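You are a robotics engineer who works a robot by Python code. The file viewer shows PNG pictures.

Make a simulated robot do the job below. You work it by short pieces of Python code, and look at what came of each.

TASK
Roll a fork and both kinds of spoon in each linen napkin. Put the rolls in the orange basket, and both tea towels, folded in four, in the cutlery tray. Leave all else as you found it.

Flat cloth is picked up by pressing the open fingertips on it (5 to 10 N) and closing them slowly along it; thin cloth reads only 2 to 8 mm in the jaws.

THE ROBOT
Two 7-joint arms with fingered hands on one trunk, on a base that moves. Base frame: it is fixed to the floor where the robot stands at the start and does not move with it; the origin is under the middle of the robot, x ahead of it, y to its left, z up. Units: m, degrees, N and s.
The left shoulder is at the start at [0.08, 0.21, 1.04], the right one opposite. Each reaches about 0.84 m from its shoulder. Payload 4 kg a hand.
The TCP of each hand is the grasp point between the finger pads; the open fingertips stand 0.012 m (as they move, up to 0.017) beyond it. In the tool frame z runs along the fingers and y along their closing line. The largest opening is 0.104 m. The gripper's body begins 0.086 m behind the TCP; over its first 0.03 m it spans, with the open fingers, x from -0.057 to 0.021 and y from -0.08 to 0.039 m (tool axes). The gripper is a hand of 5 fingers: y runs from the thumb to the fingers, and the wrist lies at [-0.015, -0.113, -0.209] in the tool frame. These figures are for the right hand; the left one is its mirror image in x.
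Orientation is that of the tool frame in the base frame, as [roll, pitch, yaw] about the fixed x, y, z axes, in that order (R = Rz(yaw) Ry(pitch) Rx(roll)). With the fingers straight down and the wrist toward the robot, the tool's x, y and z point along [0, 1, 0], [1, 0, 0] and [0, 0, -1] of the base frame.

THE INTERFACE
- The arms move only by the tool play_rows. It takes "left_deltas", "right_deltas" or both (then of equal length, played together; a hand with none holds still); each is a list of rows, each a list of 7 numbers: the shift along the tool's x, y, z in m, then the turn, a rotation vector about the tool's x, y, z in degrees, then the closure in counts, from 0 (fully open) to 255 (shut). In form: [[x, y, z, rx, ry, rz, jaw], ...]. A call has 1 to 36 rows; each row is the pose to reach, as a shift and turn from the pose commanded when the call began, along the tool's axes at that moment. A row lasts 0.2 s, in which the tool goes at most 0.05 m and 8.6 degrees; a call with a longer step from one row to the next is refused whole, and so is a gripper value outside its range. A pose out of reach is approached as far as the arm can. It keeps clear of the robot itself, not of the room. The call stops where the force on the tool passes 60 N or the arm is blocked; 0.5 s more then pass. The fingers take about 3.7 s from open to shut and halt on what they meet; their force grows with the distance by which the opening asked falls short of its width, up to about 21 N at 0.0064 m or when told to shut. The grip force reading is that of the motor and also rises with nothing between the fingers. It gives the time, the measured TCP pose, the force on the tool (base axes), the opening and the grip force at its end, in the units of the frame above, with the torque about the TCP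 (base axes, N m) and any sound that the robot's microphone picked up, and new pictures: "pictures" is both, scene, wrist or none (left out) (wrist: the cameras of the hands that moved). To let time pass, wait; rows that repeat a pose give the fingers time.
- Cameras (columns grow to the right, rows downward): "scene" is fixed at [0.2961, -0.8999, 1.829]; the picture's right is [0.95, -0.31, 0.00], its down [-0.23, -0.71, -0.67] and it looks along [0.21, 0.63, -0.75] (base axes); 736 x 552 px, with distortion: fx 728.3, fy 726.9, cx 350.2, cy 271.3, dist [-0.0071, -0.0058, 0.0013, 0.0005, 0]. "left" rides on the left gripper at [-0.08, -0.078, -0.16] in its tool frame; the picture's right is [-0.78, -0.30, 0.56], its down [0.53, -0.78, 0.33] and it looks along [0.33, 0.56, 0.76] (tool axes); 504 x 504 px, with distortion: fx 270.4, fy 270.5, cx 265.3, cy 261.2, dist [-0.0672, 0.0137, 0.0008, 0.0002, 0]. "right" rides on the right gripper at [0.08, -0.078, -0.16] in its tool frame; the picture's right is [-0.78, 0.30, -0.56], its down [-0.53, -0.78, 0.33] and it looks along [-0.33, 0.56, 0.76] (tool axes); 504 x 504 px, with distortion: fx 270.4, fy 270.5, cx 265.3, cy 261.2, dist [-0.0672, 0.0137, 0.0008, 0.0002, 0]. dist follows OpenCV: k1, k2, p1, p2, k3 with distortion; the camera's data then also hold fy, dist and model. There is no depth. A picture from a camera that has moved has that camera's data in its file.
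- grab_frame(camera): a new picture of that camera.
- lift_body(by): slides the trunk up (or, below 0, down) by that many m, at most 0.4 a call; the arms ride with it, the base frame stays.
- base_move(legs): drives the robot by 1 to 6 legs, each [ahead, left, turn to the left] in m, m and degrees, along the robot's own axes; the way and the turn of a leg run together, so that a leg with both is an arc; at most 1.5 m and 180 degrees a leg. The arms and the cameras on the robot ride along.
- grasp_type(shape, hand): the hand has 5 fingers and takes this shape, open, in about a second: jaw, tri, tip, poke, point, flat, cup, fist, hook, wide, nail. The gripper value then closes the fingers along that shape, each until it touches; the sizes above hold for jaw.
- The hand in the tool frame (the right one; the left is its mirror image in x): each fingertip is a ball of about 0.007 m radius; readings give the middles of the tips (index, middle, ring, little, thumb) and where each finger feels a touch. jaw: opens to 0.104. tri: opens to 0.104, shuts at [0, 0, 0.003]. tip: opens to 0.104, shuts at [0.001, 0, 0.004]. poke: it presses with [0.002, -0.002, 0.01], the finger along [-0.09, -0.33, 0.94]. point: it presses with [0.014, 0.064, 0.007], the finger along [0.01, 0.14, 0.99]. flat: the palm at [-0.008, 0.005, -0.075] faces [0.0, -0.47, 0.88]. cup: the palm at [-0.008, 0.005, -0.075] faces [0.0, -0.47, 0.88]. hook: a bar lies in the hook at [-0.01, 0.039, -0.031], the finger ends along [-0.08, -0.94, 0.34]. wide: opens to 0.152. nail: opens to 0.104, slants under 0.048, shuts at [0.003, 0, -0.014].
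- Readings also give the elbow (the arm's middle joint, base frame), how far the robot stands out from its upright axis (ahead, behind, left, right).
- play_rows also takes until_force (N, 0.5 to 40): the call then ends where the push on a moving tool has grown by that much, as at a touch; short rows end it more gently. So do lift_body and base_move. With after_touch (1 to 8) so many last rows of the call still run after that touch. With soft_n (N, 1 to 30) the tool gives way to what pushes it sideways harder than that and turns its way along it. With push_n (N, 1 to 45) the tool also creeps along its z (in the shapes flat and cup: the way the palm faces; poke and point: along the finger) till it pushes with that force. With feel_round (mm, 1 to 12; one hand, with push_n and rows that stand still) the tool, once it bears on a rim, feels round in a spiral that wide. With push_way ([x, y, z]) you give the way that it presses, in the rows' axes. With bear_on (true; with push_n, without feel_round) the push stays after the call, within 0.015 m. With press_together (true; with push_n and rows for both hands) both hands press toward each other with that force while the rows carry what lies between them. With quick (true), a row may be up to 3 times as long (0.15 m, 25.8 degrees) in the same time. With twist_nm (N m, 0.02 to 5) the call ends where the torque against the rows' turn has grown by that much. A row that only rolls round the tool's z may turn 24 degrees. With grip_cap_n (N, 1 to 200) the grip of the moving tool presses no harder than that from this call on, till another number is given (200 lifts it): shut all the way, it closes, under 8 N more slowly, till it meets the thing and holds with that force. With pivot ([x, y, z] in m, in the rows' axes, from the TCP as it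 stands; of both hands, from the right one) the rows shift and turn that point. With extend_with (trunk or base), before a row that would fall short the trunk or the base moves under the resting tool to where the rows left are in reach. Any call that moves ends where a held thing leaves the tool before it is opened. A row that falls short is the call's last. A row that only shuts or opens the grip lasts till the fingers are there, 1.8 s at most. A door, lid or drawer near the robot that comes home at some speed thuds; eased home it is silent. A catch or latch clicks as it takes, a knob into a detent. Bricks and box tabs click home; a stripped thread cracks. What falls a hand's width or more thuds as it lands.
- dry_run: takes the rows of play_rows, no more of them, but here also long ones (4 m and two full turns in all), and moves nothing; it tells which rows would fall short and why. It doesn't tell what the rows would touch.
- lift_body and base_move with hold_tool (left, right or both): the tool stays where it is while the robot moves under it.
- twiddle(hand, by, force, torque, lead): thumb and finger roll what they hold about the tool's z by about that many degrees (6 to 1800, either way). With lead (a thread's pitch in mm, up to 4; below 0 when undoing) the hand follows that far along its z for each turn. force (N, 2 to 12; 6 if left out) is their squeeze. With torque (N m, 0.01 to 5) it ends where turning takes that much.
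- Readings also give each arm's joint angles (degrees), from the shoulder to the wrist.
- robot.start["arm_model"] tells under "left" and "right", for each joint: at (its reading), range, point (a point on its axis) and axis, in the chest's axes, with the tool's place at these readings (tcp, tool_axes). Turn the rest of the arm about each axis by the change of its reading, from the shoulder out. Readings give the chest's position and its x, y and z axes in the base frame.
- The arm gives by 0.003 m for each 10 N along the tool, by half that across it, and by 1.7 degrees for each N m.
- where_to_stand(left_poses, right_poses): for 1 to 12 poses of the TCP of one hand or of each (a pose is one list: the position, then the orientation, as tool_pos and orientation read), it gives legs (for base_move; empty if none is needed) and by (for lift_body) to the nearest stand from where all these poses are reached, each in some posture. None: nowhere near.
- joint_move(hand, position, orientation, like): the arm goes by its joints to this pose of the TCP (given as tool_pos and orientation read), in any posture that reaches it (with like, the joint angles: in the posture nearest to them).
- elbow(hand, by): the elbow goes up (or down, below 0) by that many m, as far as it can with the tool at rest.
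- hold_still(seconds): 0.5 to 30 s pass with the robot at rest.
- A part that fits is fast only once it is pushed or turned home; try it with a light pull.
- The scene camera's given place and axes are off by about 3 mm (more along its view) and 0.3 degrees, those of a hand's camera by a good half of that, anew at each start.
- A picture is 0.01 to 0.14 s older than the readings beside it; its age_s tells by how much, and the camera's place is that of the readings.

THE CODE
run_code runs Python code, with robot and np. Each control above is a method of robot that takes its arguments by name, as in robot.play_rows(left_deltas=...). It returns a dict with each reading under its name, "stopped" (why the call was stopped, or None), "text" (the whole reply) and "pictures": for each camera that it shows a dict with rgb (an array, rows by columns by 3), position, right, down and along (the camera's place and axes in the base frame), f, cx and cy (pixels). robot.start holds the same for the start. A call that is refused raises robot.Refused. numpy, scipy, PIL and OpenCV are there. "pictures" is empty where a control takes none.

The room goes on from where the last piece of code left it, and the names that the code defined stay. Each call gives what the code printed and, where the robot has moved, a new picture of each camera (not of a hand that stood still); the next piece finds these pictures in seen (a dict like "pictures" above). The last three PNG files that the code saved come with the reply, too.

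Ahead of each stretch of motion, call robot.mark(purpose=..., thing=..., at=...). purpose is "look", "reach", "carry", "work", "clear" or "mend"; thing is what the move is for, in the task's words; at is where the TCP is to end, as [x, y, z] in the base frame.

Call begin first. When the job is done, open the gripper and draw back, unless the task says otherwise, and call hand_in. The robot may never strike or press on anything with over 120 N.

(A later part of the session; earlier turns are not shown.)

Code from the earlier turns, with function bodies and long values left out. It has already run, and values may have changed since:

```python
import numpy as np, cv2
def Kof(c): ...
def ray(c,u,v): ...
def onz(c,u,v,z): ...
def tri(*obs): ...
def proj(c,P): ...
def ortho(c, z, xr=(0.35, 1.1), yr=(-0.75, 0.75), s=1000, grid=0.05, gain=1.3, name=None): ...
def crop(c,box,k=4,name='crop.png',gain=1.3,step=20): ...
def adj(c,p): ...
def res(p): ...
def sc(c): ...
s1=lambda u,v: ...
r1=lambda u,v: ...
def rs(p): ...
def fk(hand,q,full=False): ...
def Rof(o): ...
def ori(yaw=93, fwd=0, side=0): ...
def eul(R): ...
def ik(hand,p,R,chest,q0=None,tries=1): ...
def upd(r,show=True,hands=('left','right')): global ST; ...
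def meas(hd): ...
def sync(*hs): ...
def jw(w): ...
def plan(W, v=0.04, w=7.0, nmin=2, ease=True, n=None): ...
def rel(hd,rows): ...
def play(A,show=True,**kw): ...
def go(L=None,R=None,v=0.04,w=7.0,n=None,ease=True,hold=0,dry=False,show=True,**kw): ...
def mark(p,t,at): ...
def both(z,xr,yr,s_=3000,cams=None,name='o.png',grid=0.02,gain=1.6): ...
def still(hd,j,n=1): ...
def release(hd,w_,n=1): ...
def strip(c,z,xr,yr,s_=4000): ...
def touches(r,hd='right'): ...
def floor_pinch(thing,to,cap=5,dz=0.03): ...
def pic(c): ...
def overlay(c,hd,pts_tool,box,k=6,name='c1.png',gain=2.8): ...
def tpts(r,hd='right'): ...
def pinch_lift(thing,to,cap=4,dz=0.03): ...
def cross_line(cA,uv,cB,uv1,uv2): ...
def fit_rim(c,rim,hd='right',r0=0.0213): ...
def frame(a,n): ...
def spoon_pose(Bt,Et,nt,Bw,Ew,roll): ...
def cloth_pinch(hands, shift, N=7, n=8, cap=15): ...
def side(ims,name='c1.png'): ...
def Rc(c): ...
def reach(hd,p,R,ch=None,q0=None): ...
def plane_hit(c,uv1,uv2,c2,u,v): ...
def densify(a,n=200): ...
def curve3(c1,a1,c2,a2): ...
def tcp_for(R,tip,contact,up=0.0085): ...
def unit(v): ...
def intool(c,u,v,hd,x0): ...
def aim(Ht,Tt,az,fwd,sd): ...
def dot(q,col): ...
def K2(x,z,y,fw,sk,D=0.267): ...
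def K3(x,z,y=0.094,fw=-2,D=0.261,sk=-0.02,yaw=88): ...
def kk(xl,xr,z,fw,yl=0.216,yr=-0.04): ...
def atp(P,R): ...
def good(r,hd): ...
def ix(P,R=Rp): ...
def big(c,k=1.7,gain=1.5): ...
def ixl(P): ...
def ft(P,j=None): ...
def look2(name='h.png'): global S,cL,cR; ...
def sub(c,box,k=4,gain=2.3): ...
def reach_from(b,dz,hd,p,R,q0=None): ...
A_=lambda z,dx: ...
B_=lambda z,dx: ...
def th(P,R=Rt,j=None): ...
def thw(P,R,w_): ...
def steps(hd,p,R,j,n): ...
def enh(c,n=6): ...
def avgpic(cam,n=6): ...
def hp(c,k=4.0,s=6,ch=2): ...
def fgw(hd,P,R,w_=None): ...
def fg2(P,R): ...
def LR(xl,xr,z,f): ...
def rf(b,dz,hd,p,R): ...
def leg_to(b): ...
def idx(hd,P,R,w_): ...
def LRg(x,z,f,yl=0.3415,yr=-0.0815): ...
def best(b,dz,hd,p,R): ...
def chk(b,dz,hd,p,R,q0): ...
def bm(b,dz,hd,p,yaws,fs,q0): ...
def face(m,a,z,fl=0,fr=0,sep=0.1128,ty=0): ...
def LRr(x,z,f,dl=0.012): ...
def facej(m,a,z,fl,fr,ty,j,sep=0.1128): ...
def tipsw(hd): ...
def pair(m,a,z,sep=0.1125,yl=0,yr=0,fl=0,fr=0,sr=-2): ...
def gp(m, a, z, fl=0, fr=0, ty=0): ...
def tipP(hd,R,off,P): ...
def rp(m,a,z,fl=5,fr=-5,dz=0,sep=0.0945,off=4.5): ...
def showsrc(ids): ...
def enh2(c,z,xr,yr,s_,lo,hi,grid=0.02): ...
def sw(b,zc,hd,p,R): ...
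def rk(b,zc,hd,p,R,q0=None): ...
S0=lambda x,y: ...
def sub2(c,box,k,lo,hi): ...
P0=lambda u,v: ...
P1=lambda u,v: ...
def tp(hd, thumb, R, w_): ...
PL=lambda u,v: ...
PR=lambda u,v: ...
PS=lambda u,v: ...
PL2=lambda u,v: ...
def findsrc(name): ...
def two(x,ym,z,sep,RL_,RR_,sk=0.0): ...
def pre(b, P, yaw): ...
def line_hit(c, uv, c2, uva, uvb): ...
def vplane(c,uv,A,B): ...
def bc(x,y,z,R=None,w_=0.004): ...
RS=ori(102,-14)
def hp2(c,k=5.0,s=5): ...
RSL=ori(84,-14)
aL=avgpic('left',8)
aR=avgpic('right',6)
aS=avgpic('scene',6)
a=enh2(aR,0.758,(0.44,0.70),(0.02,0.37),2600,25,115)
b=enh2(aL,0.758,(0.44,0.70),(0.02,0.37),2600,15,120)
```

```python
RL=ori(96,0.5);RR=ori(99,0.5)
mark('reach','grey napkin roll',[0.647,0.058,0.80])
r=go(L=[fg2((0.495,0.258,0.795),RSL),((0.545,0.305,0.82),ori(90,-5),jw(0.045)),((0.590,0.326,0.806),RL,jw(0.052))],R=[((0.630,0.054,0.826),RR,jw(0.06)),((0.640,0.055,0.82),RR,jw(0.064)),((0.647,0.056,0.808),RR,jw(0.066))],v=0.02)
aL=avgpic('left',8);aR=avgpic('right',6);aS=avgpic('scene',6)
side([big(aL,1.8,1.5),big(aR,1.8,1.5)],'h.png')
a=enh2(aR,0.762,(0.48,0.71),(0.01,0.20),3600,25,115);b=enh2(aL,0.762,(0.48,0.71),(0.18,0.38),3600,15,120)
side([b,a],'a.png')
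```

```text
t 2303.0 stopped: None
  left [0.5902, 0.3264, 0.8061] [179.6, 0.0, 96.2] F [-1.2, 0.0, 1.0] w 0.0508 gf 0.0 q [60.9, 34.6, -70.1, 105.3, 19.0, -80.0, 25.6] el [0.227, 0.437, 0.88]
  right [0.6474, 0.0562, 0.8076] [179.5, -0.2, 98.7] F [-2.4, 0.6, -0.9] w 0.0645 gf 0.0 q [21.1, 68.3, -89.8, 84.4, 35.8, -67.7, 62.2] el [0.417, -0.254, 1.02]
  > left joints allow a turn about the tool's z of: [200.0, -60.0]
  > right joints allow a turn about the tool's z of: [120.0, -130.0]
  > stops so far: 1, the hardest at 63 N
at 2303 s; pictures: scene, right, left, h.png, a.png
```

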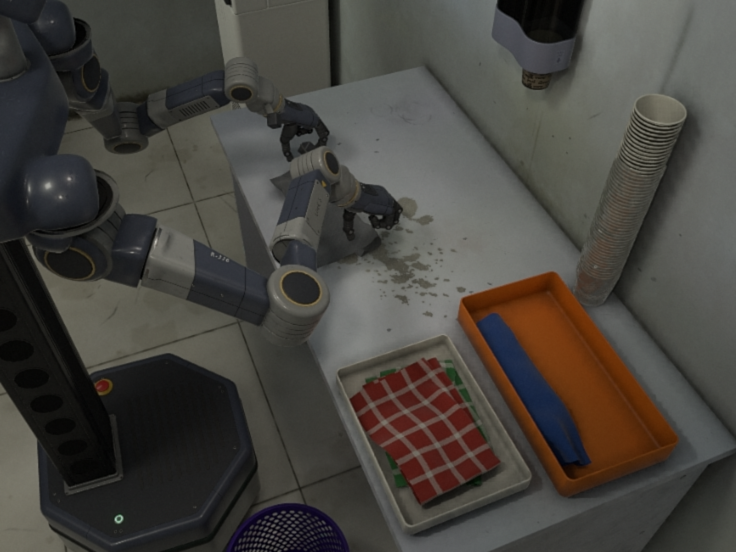

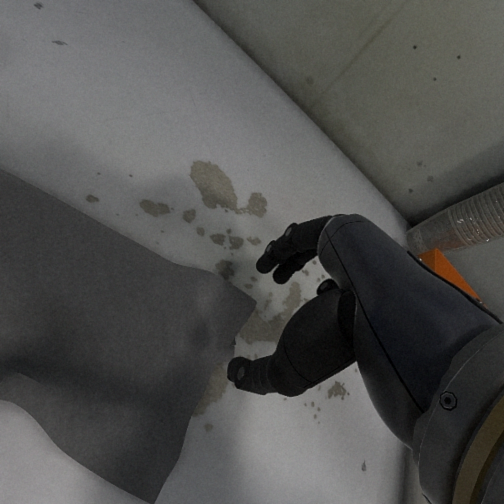

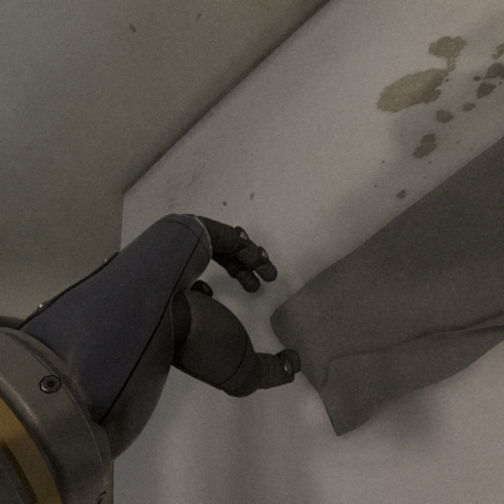

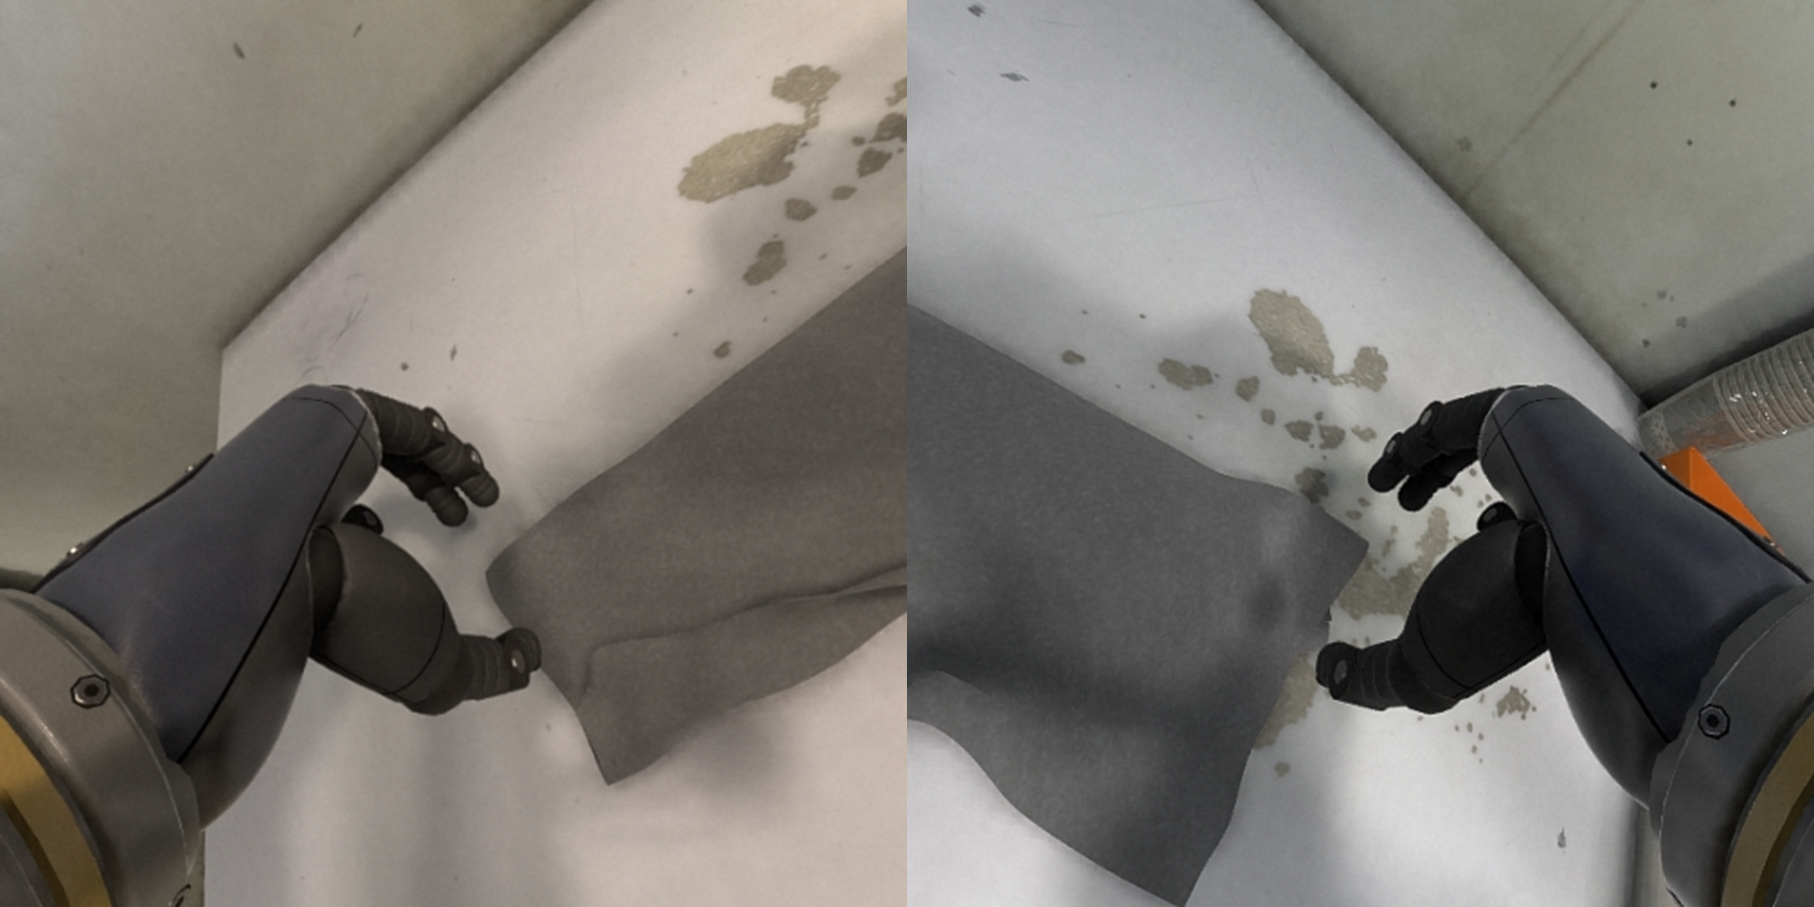

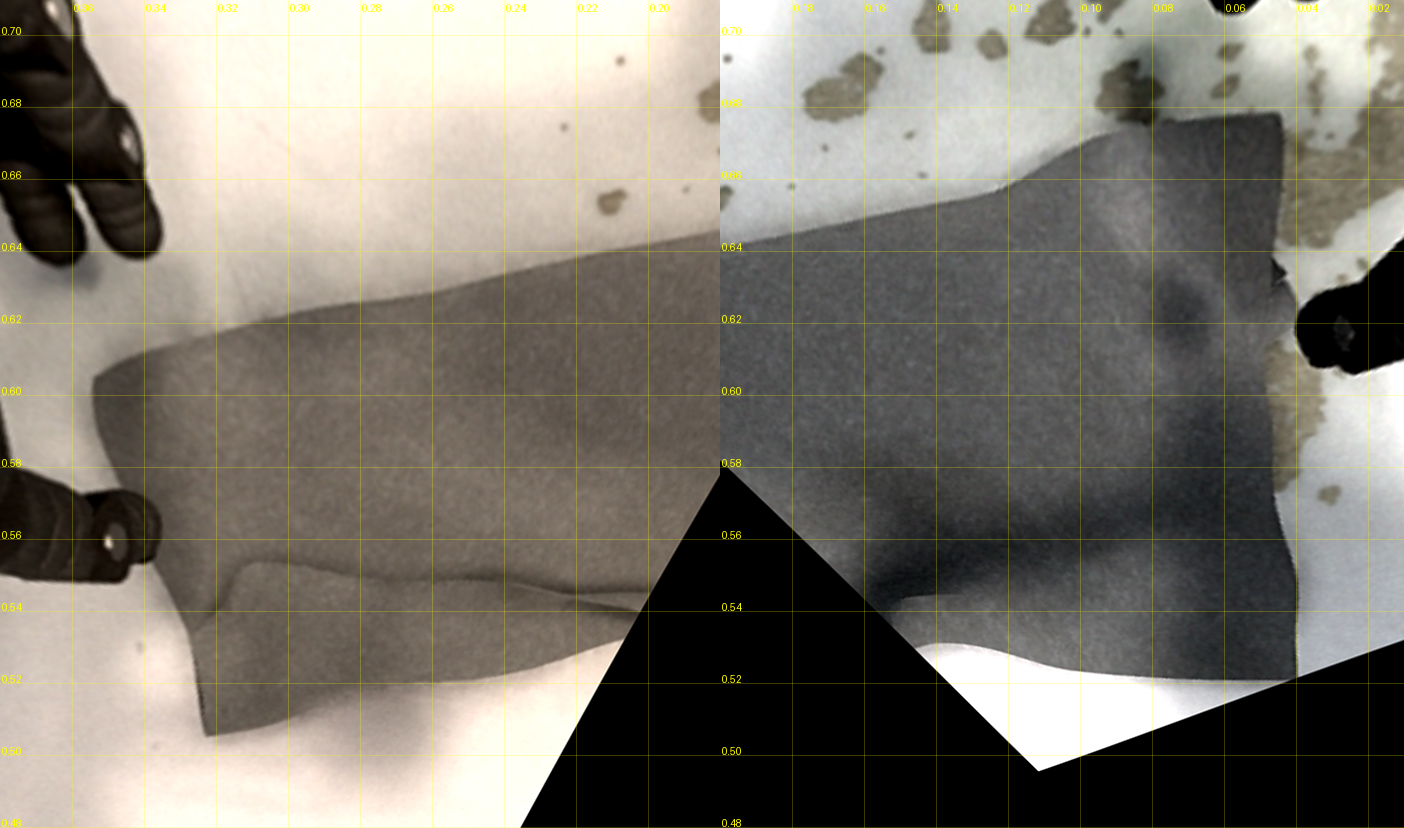

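```python
RL=ori(94,0.5);RR=ori(93,0.5)
pL=np.array([0.5945,0.318,0.768]);pR=np.array([0.6455,0.0625,0.768])
mark('reach','grey napkin roll',pR.tolist())
r=go(L=[(pL+[0,0.001,0.02],RL,jw(0.047)),(pL,RL,jw(0.047))],R=[(pR+[0,-0.001,0.02],RR,jw(0.063)),(pR,RR,jw(0.063))],v=0.009)
print(tipsw('left'),tipsw('right'))
aL=avgpic('left',4);aR=avgpic('right',4);aS=avgpic('scene',6)
side([big(aL,1.8,1.5),big(aR,1.8,1.5)],'h.png')
side([sub2(aS,(310,190,410,290),8,15,130)],'a.png')
```

```text
t 2304.8 stopped: None
  left [0.5944, 0.3178, 0.7682] [179.8, 0.0, 94.1] F [-0.7, -0.6, 0.7] w 0.0466 gf 0.1 q [62.5, 31.2, -74.0, 100.9, 16.9, -73.1, 23.4] el [0.215, 0.427, 0.872]
  right [0.6462, 0.0624, 0.7677] [179.3, 0.0, 92.8] F [-2.2, 0.7, -1.0] w 0.0627 gf 0.0 q [17.6, 64.2, -92.2, 80.0, 29.3, -67.8, 70.8] el [0.416, -0.236, 1.001]
  > left joints allow a turn about the tool's z of: [190.0, -80.0]
  > right joints allow a turn about the tool's z of: [100.0, -130.0]
  > stops so far: 1, the hardest at 63 N
[[0.6258, 0.3117, 0.7647], [0.6241, 0.3287, 0.764], [0.5641, 0.3152, 0.7648]] [[0.6847, 0.0734, 0.764], [0.6859, 0.0566, 0.7642], [0.606, 0.0602, 0.764]]
at 2305 s; pictures: scene, right, left, h.png, a.png
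```

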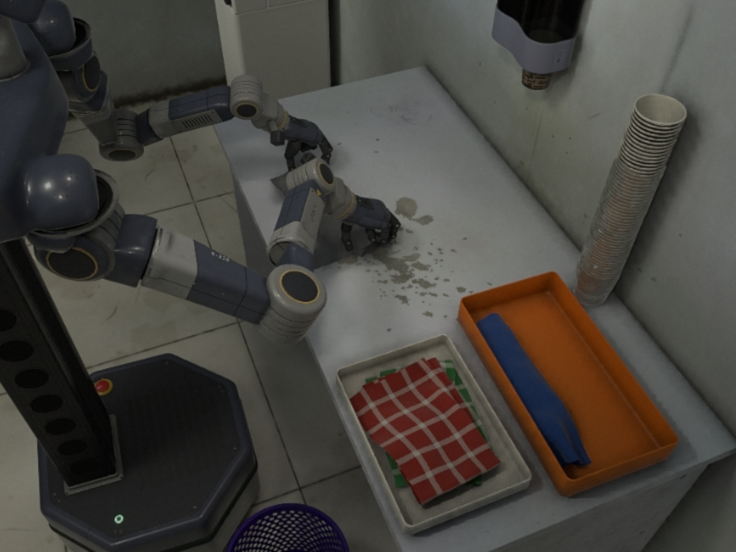

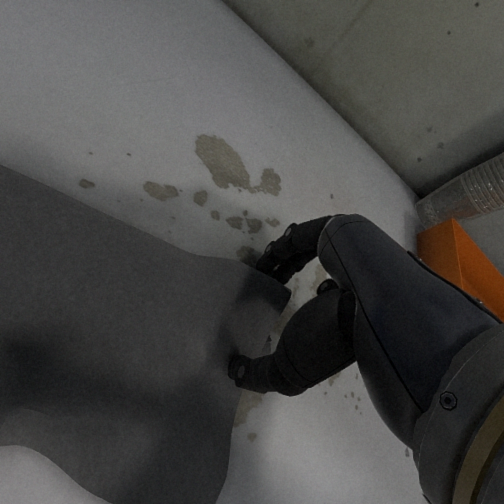

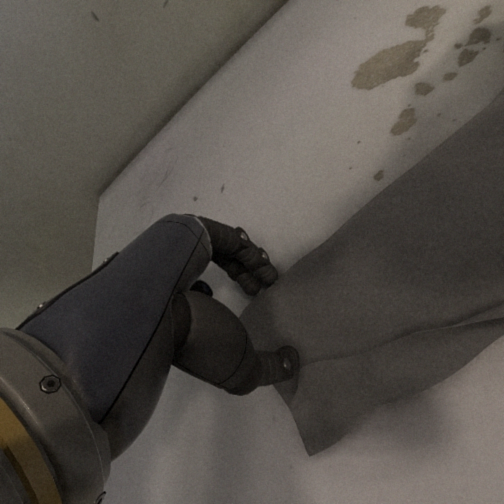

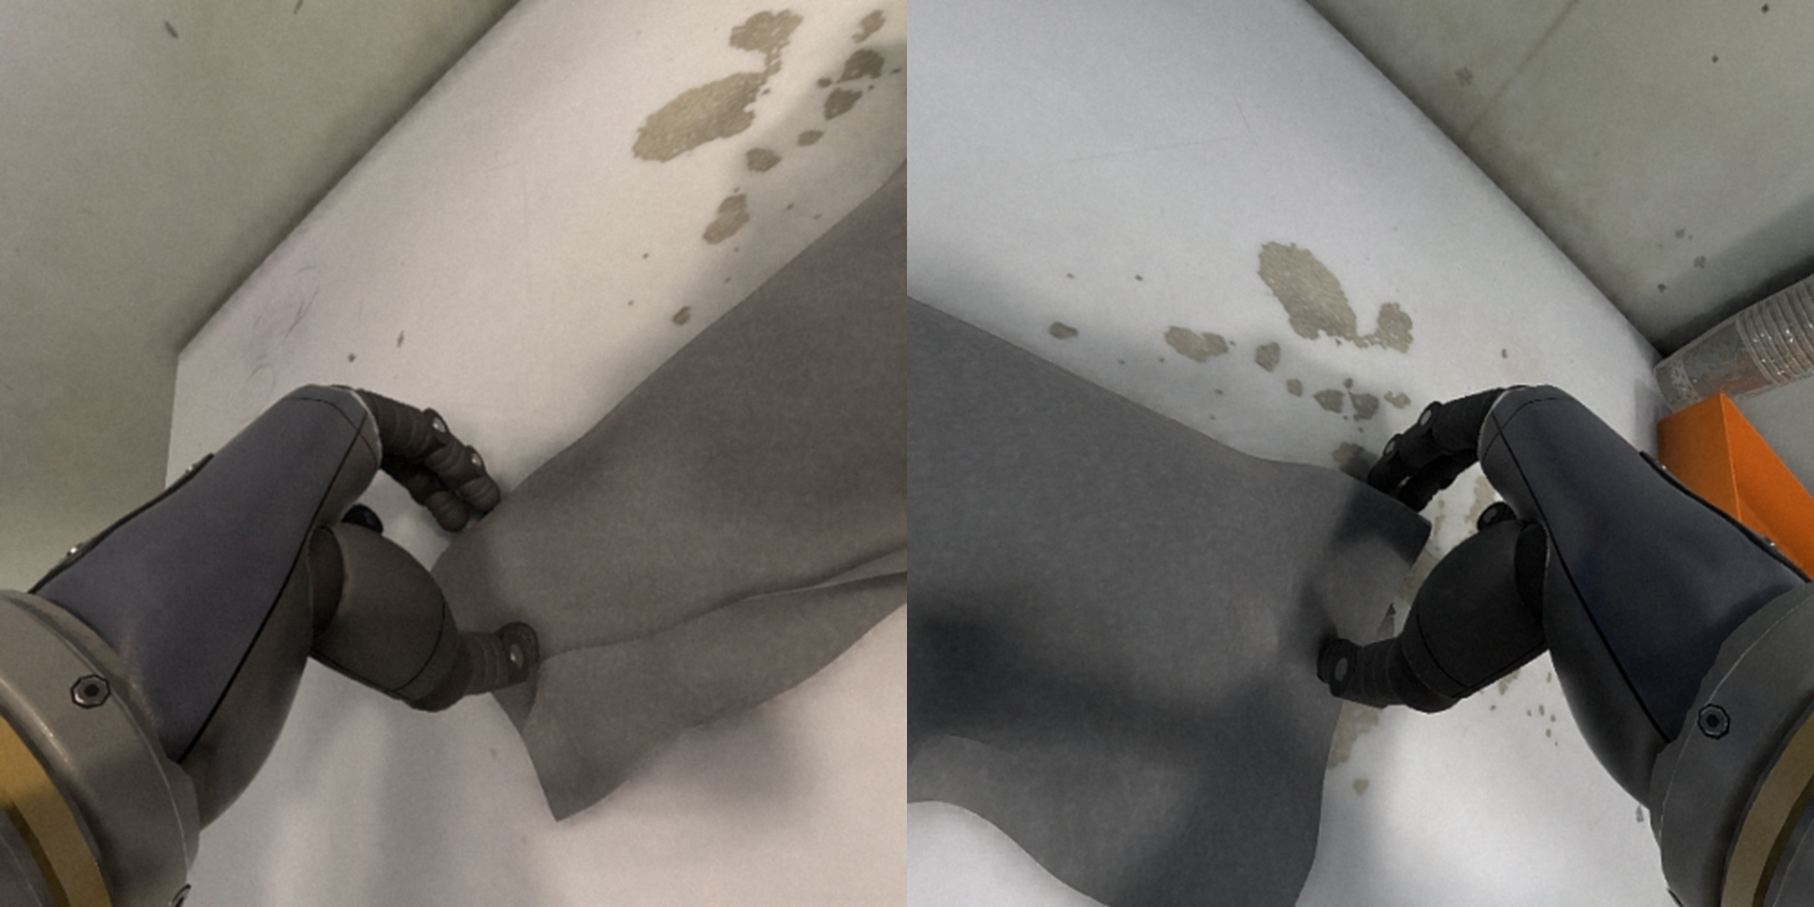

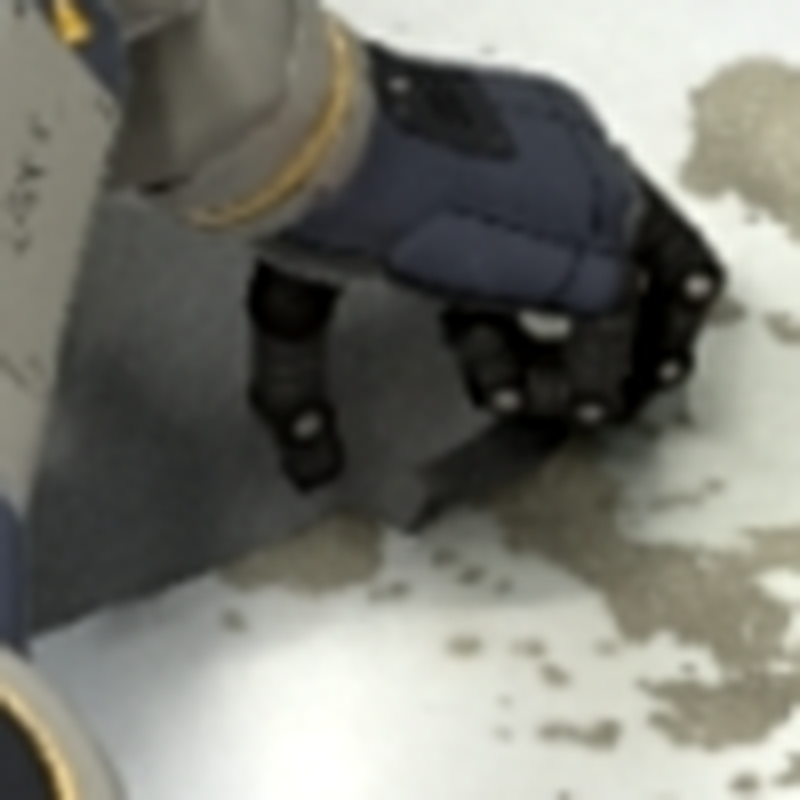

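```python
mark('reach','grey napkin roll',[0.646,0.0625,0.762])
r=cloth_pinch(['left','right'],[0,0,0],N=7,n=12,cap=16)
print(good(r,'left'),good(r,'right'))
aL=avgpic('left',4);aR=avgpic('right',4);aS=avgpic('scene',6)
side([big(aL,1.8,1.5),big(aR,1.8,1.5)],'h.png')
side([sub2(aS,(310,190,410,290),8,15,130),sub2(aR,(150,210,320,380),5,8,110)],'a.png')
```

```text
t 2305.9 stopped: None
  left [0.5944, 0.3181, 0.7626] [179.9, 0.0, 94.1] F [-0.7, -1.2, 8.6] w 0.0469 gf 0.1 q [62.6, 30.7, -74.2, 99.8, 16.5, -72.0, 23.0] el [0.214, 0.425, 0.871]
  right [0.6462, 0.0625, 0.7621] [179.5, -0.2, 92.7] F [-1.9, -0.6, 7.2] w 0.0623 gf 0.0 q [17.3, 63.5, -92.2, 78.8, 29.0, -67.0, 70.5] el [0.415, -0.234, 0.998]
  > left_mean force: [-0.33, -0.67, 3.41]
  > right_mean force: [-2.08, -0.32, 2.6]
  > left joints allow a turn about the tool's z of: [190.0, -80.0]
  > right joints allow a turn about the tool's z of: [100.0, -120.0]
  > stops so far: 1, the hardest at 63 N
t 2315.1 stopped: None
  left [0.5946, 0.3179, 0.7619] [179.2, 0.3, 94.1] F [-0.7, 0.3, 6.6] w 0.0088 gf 15.8 q [63.3, 29.8, -74.3, 100.0, 16.1, -71.2, 22.4] el [0.211, 0.422, 0.868]
  right [0.6466, 0.0632, 0.7611] [179.0, -0.2, 92.8] F [-3.1, 0.5, 8.0] w 0.0086 gf 15.8 q [17.4, 62.9, -92.0, 78.9, 28.0, -66.8, 70.6] el [0.413, -0.234, 0.995]
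  > left_mean force: [-1.1, 0.37, 6.76]
  > right_mean force: [-1.97, 0.34, 6.85]
  > right_touch: [[0.0065, 0.0111, 0.0112], -, -, -, -]
  > left joints allow a turn about the tool's z of: [190.0, -80.0]
  > right joints allow a turn about the tool's z of: [100.0, -120.0]
  > stops so far: 1, the hardest at 63 N
left [[-0.0088, 0.0111, 0.004], [0.0084, 0.0094, 0.003], [0.0257, -0.0038, -0.0664], [0.0375, -0.005, -0.0714], [-0.0013, -0.0048, 0.0015]]
right [[0.0084, 0.0102, 0.0031], [-0.009, 0.0089, 0.0029], [-0.0243, -0.0043, -0.0652], [-0.0366, -0.0065, -0.0699], [0.0009, -0.0042, 0.0004]]
(0.0173, 0.0178) (0.0165, 0.0165)
at 2315 s; pictures: scene, right, left, h.png, a.png
```

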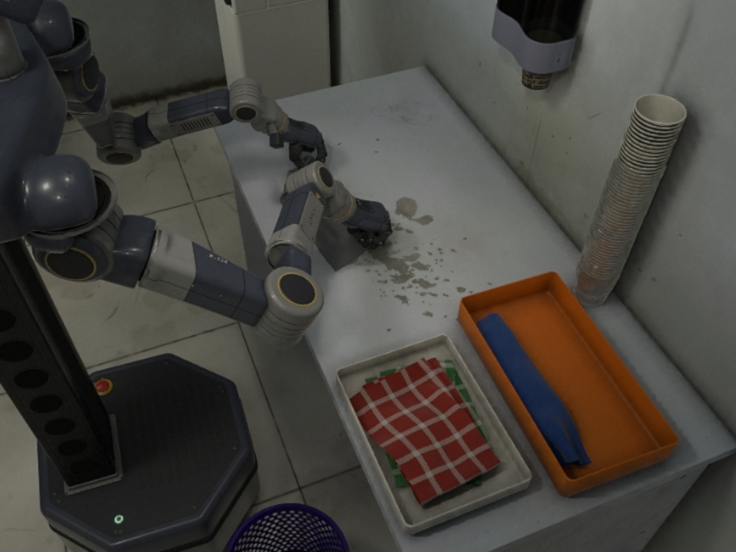

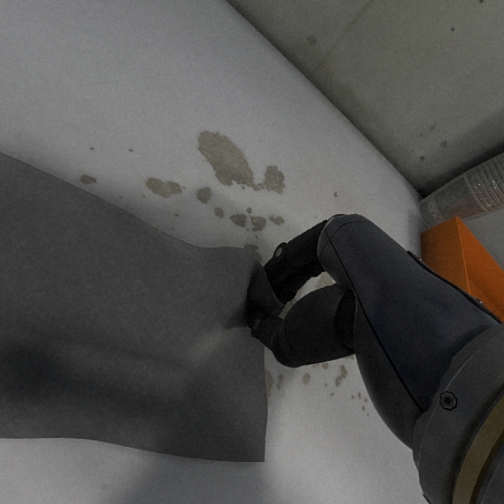

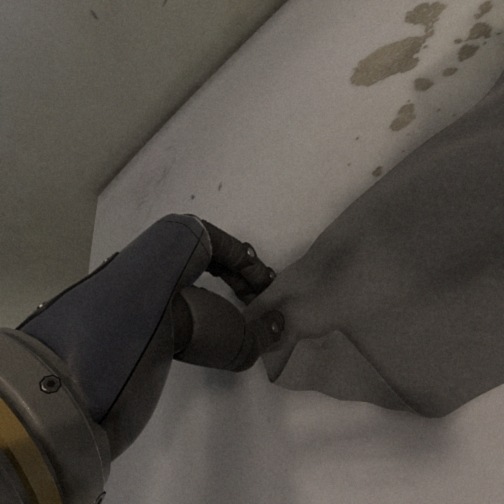

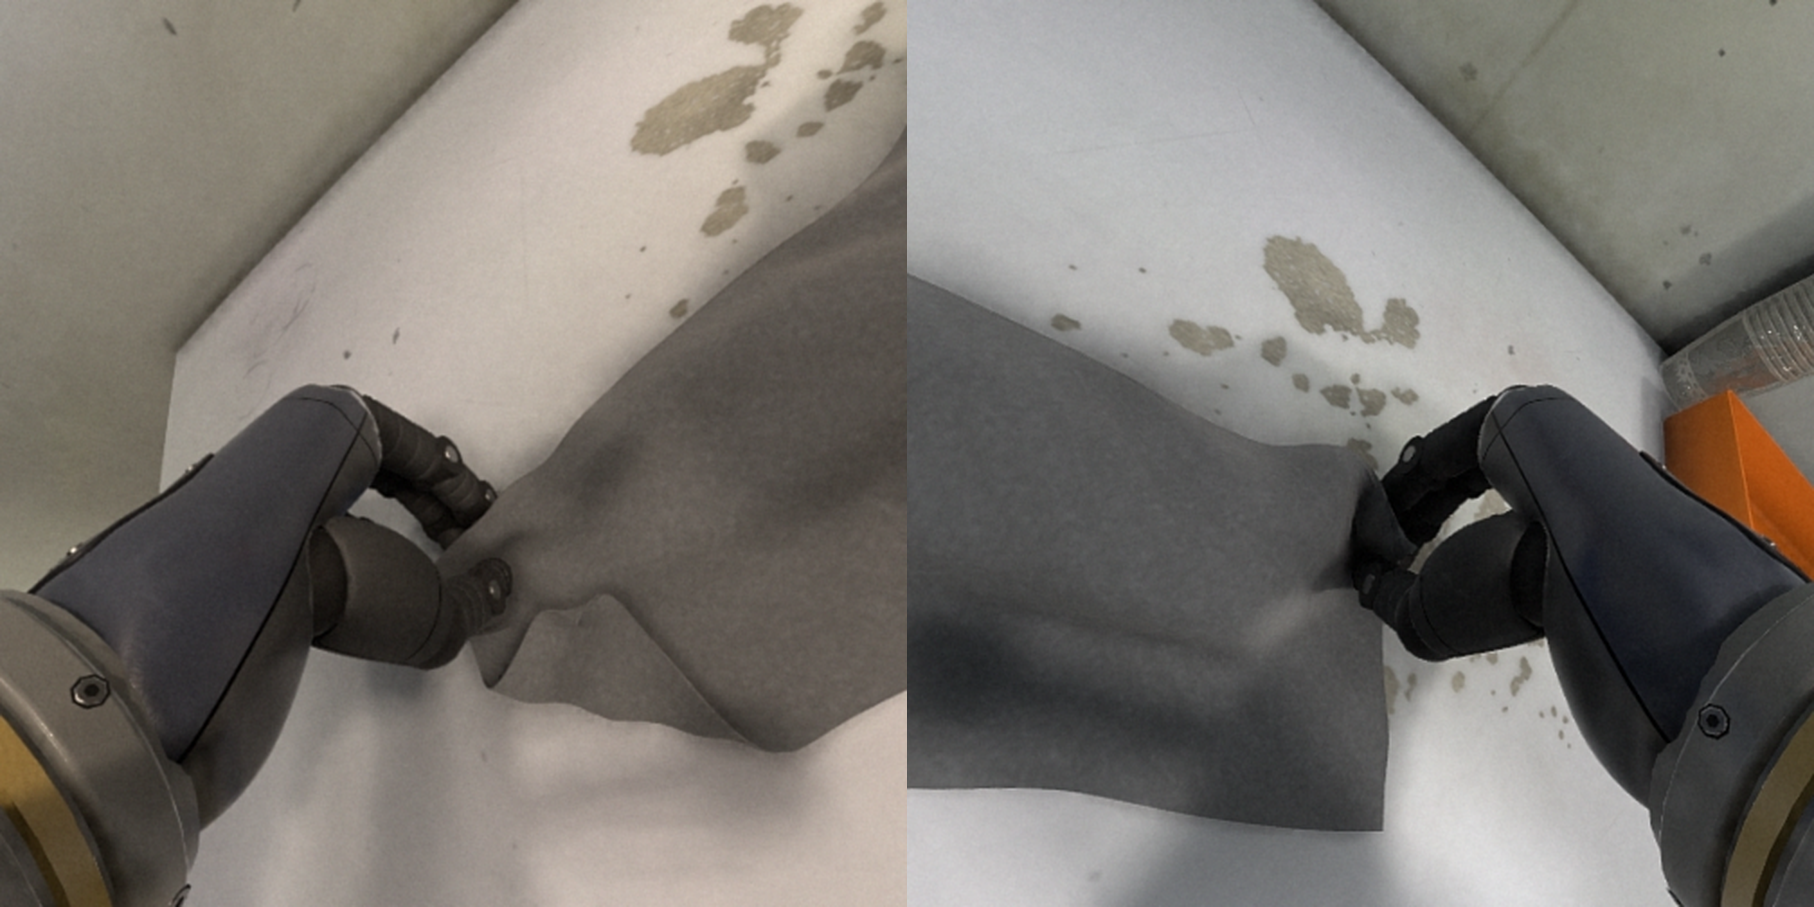

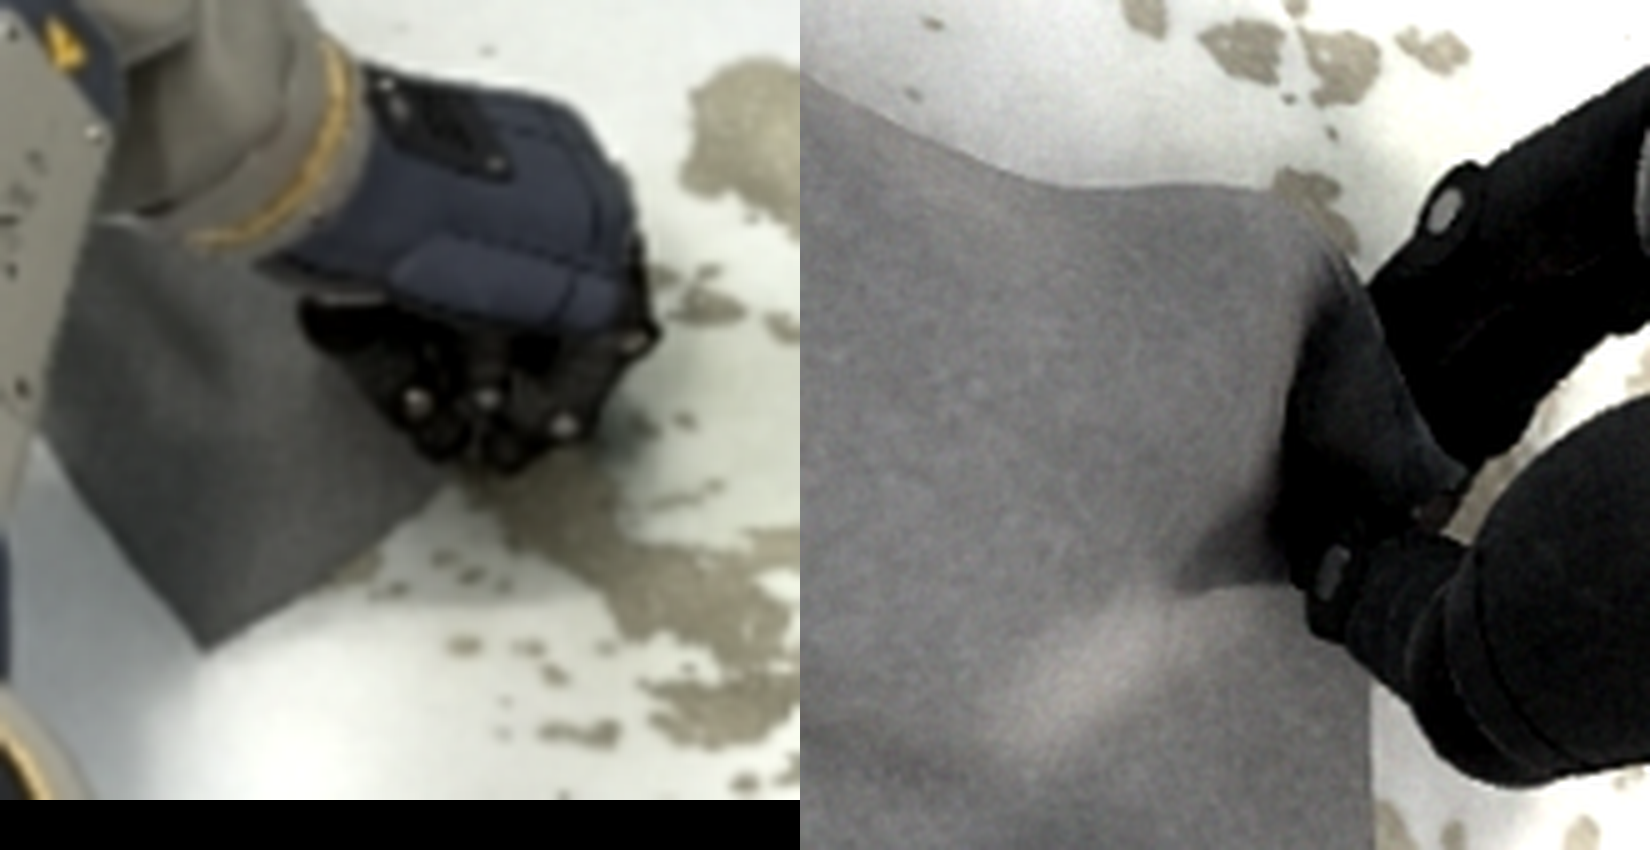

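```python
sync()
mark('carry','grey napkin roll',[0.646,0.0645,0.80])
pL=np.array([0.595,0.3165,0.80]);pR=np.array([0.646,0.0648,0.80])
r=go(L=[(pL,RL,255)],R=[(pR,RR,255)],v=0.006,hold=2);sync()
print(good(r,'left'),good(r,'right'))
aL=avgpic('left',4);aR=avgpic('right',4);aS=avgpic('scene',6)
side([big(aL,1.8,1.5),big(aR,1.8,1.5)],'h.png')
side([sub2(aS,(310,190,410,290),8,15,130),sub2(aR,(150,210,320,380),5,8,110)],'a.png')
```

```text
t 2317.4 stopped: None
  left [0.5956, 0.3162, 0.7958] [-179.9, 0.0, 94.1] F [0.0, -0.4, -0.6] w 0.0086 gf 16.5 q [59.2, 34.2, -70.2, 103.1, 19.2, -78.1, 24.4] el [0.23, 0.434, 0.879]
  right [0.6459, 0.0646, 0.7958] [179.9, -0.2, 92.8] F [-2.9, 0.0, -1.7] w 0.0073 gf 16.4 q [17.4, 65.9, -88.6, 82.0, 31.7, -71.7, 68.3] el [0.419, -0.236, 1.008]
  > left_mean force: [-0.02, -0.42, -0.62]
  > right_mean force: [-3.14, -0.22, -1.73]
  > left joints allow a turn about the tool's z of: [190.0, -70.0]
  > right joints allow a turn about the tool's z of: [100.0, -130.0]
  > stops so far: 1, the hardest at 63 N
(0.0163, 0.0179) (0.0153, 0.0165)
at 2318 s; pictures: scene, right, left, h.png, a.png
```

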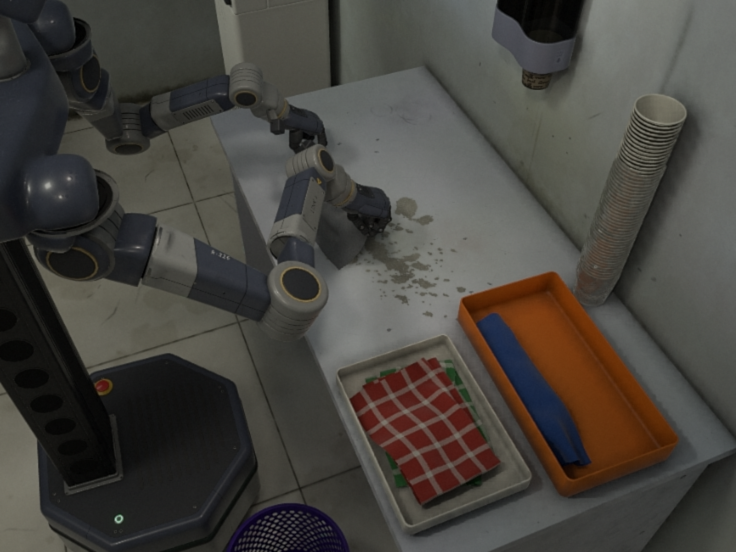

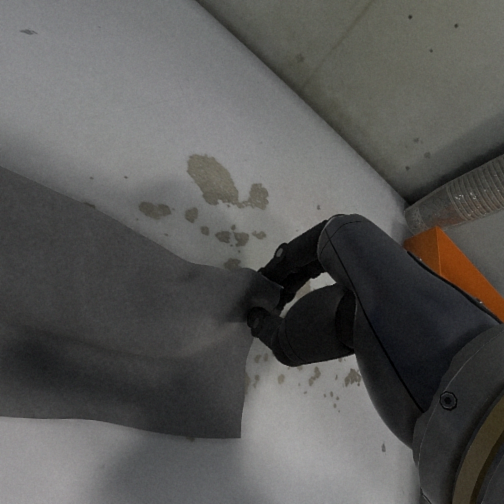

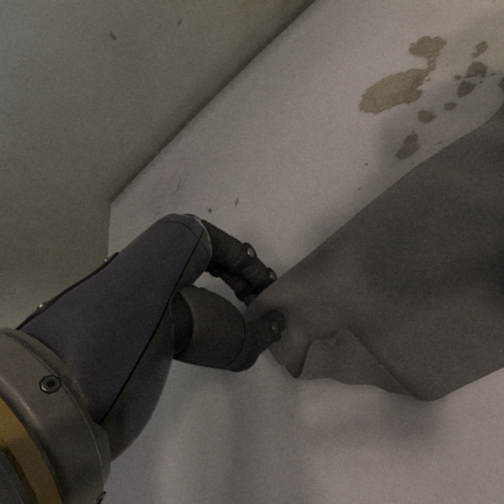

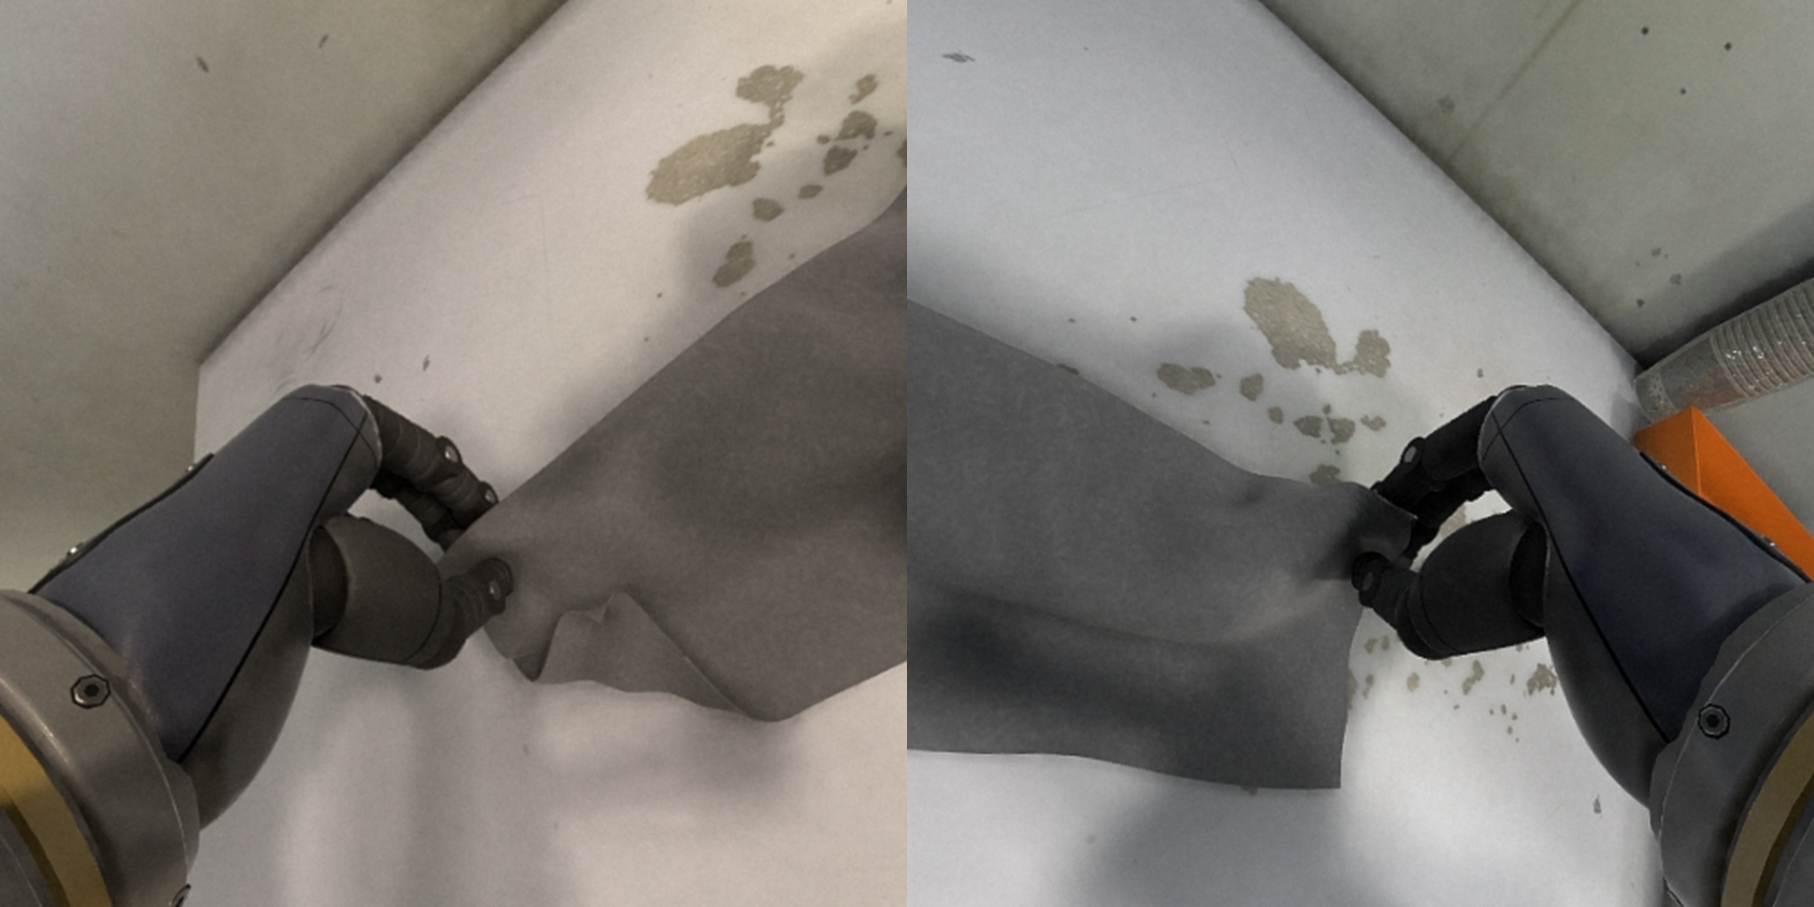

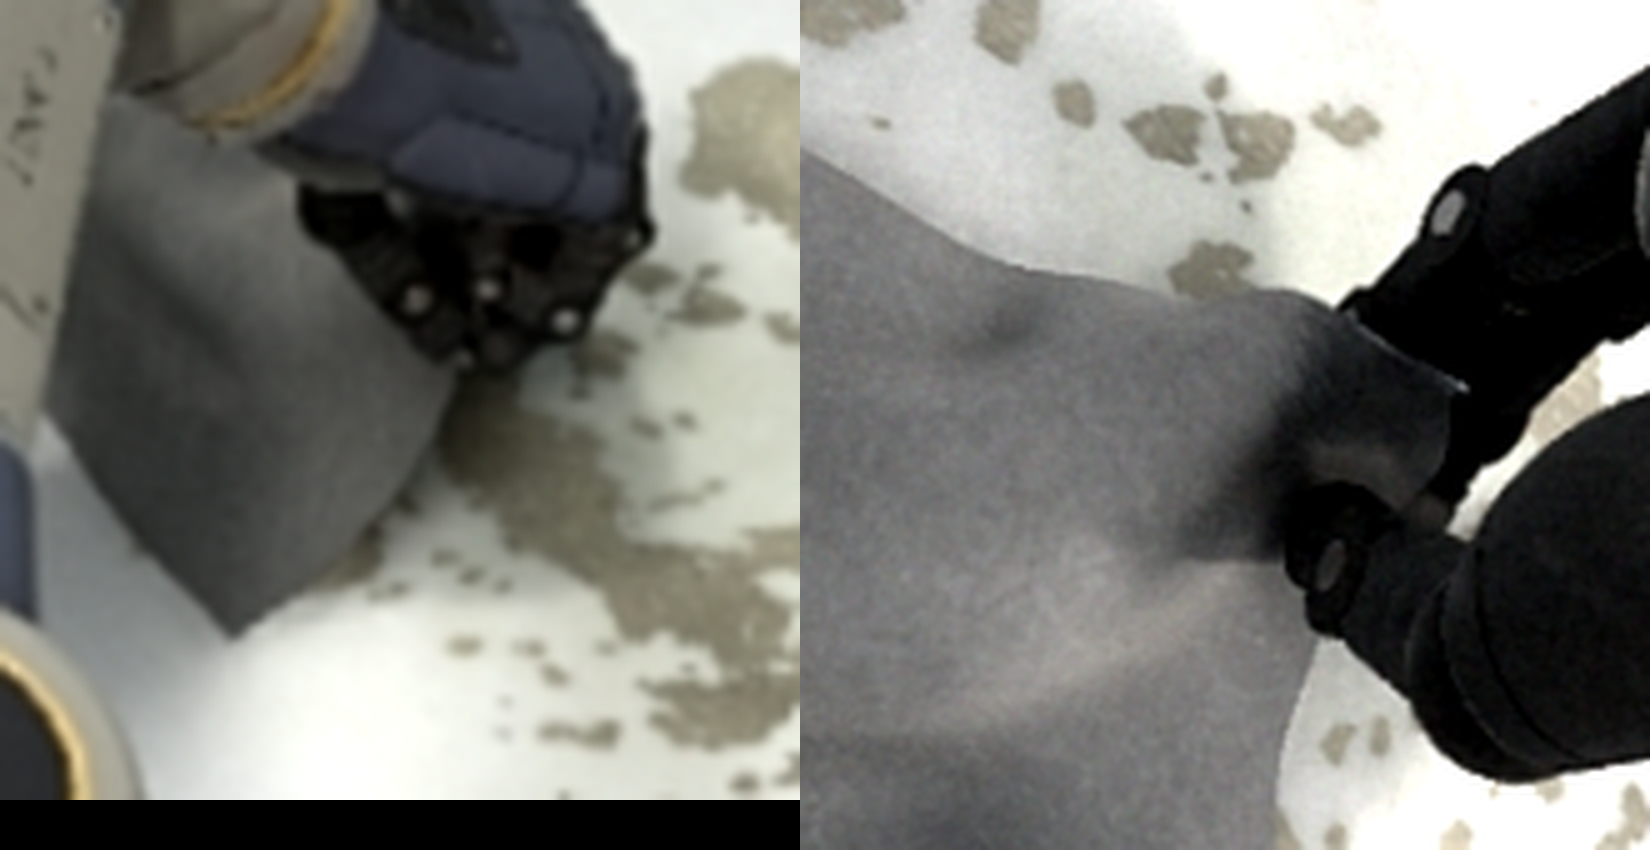

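```python
mark('carry','grey napkin roll',[0.646,0.0655,0.835])
pL=np.array([0.595,0.3158,0.835]);pR=np.array([0.646,0.0655,0.835])
RL=ori(94,5);RR=ori(93,5)
r=go(L=[(pL,RL,255)],R=[(pR,RR,255)],v=0.006,hold=2);sync()
print(good(r,'left'),good(r,'right'))
aL=avgpic('left',4);aR=avgpic('right',4);aS=avgpic('scene',6)
side([big(aL,1.8,1.5),big(aR,1.8,1.5)],'h.png')
side([sub2(aS,(310,180,410,280),8,15,130),sub2(aR,(150,210,320,380),5,8,110)],'a.png')
```

```text
t 2319.8 stopped: None
  left [0.5949, 0.3158, 0.835] [174.9, -0.4, 94.0] F [-2.4, -1.2, -0.3] w 0.0086 gf 15.8 q [60.3, 35.4, -69.8, 109.4, 18.1, -79.6, 25.8] el [0.23, 0.44, 0.883]
  right [0.646, 0.0658, 0.8346] [175.2, 0.2, 93.1] F [-1.9, 1.4, -3.1] w 0.0073 gf 15.7 q [18.4, 68.9, -88.1, 87.7, 29.6, -74.9, 70.7] el [0.423, -0.242, 1.023]
  > left_mean force: [-2.38, -1.28, -0.16]
  > right_mean force: [-1.82, 1.49, -2.96]
  > left joints allow a turn about the tool's z of: [200.0, -60.0]
  > right joints allow a turn about the tool's z of: [120.0, -150.0]
  > stops so far: 1, the hardest at 63 N
(0.0163, 0.0179) (0.0153, 0.0165)
at 2320 s; pictures: scene, right, left, h.png, a.png
```

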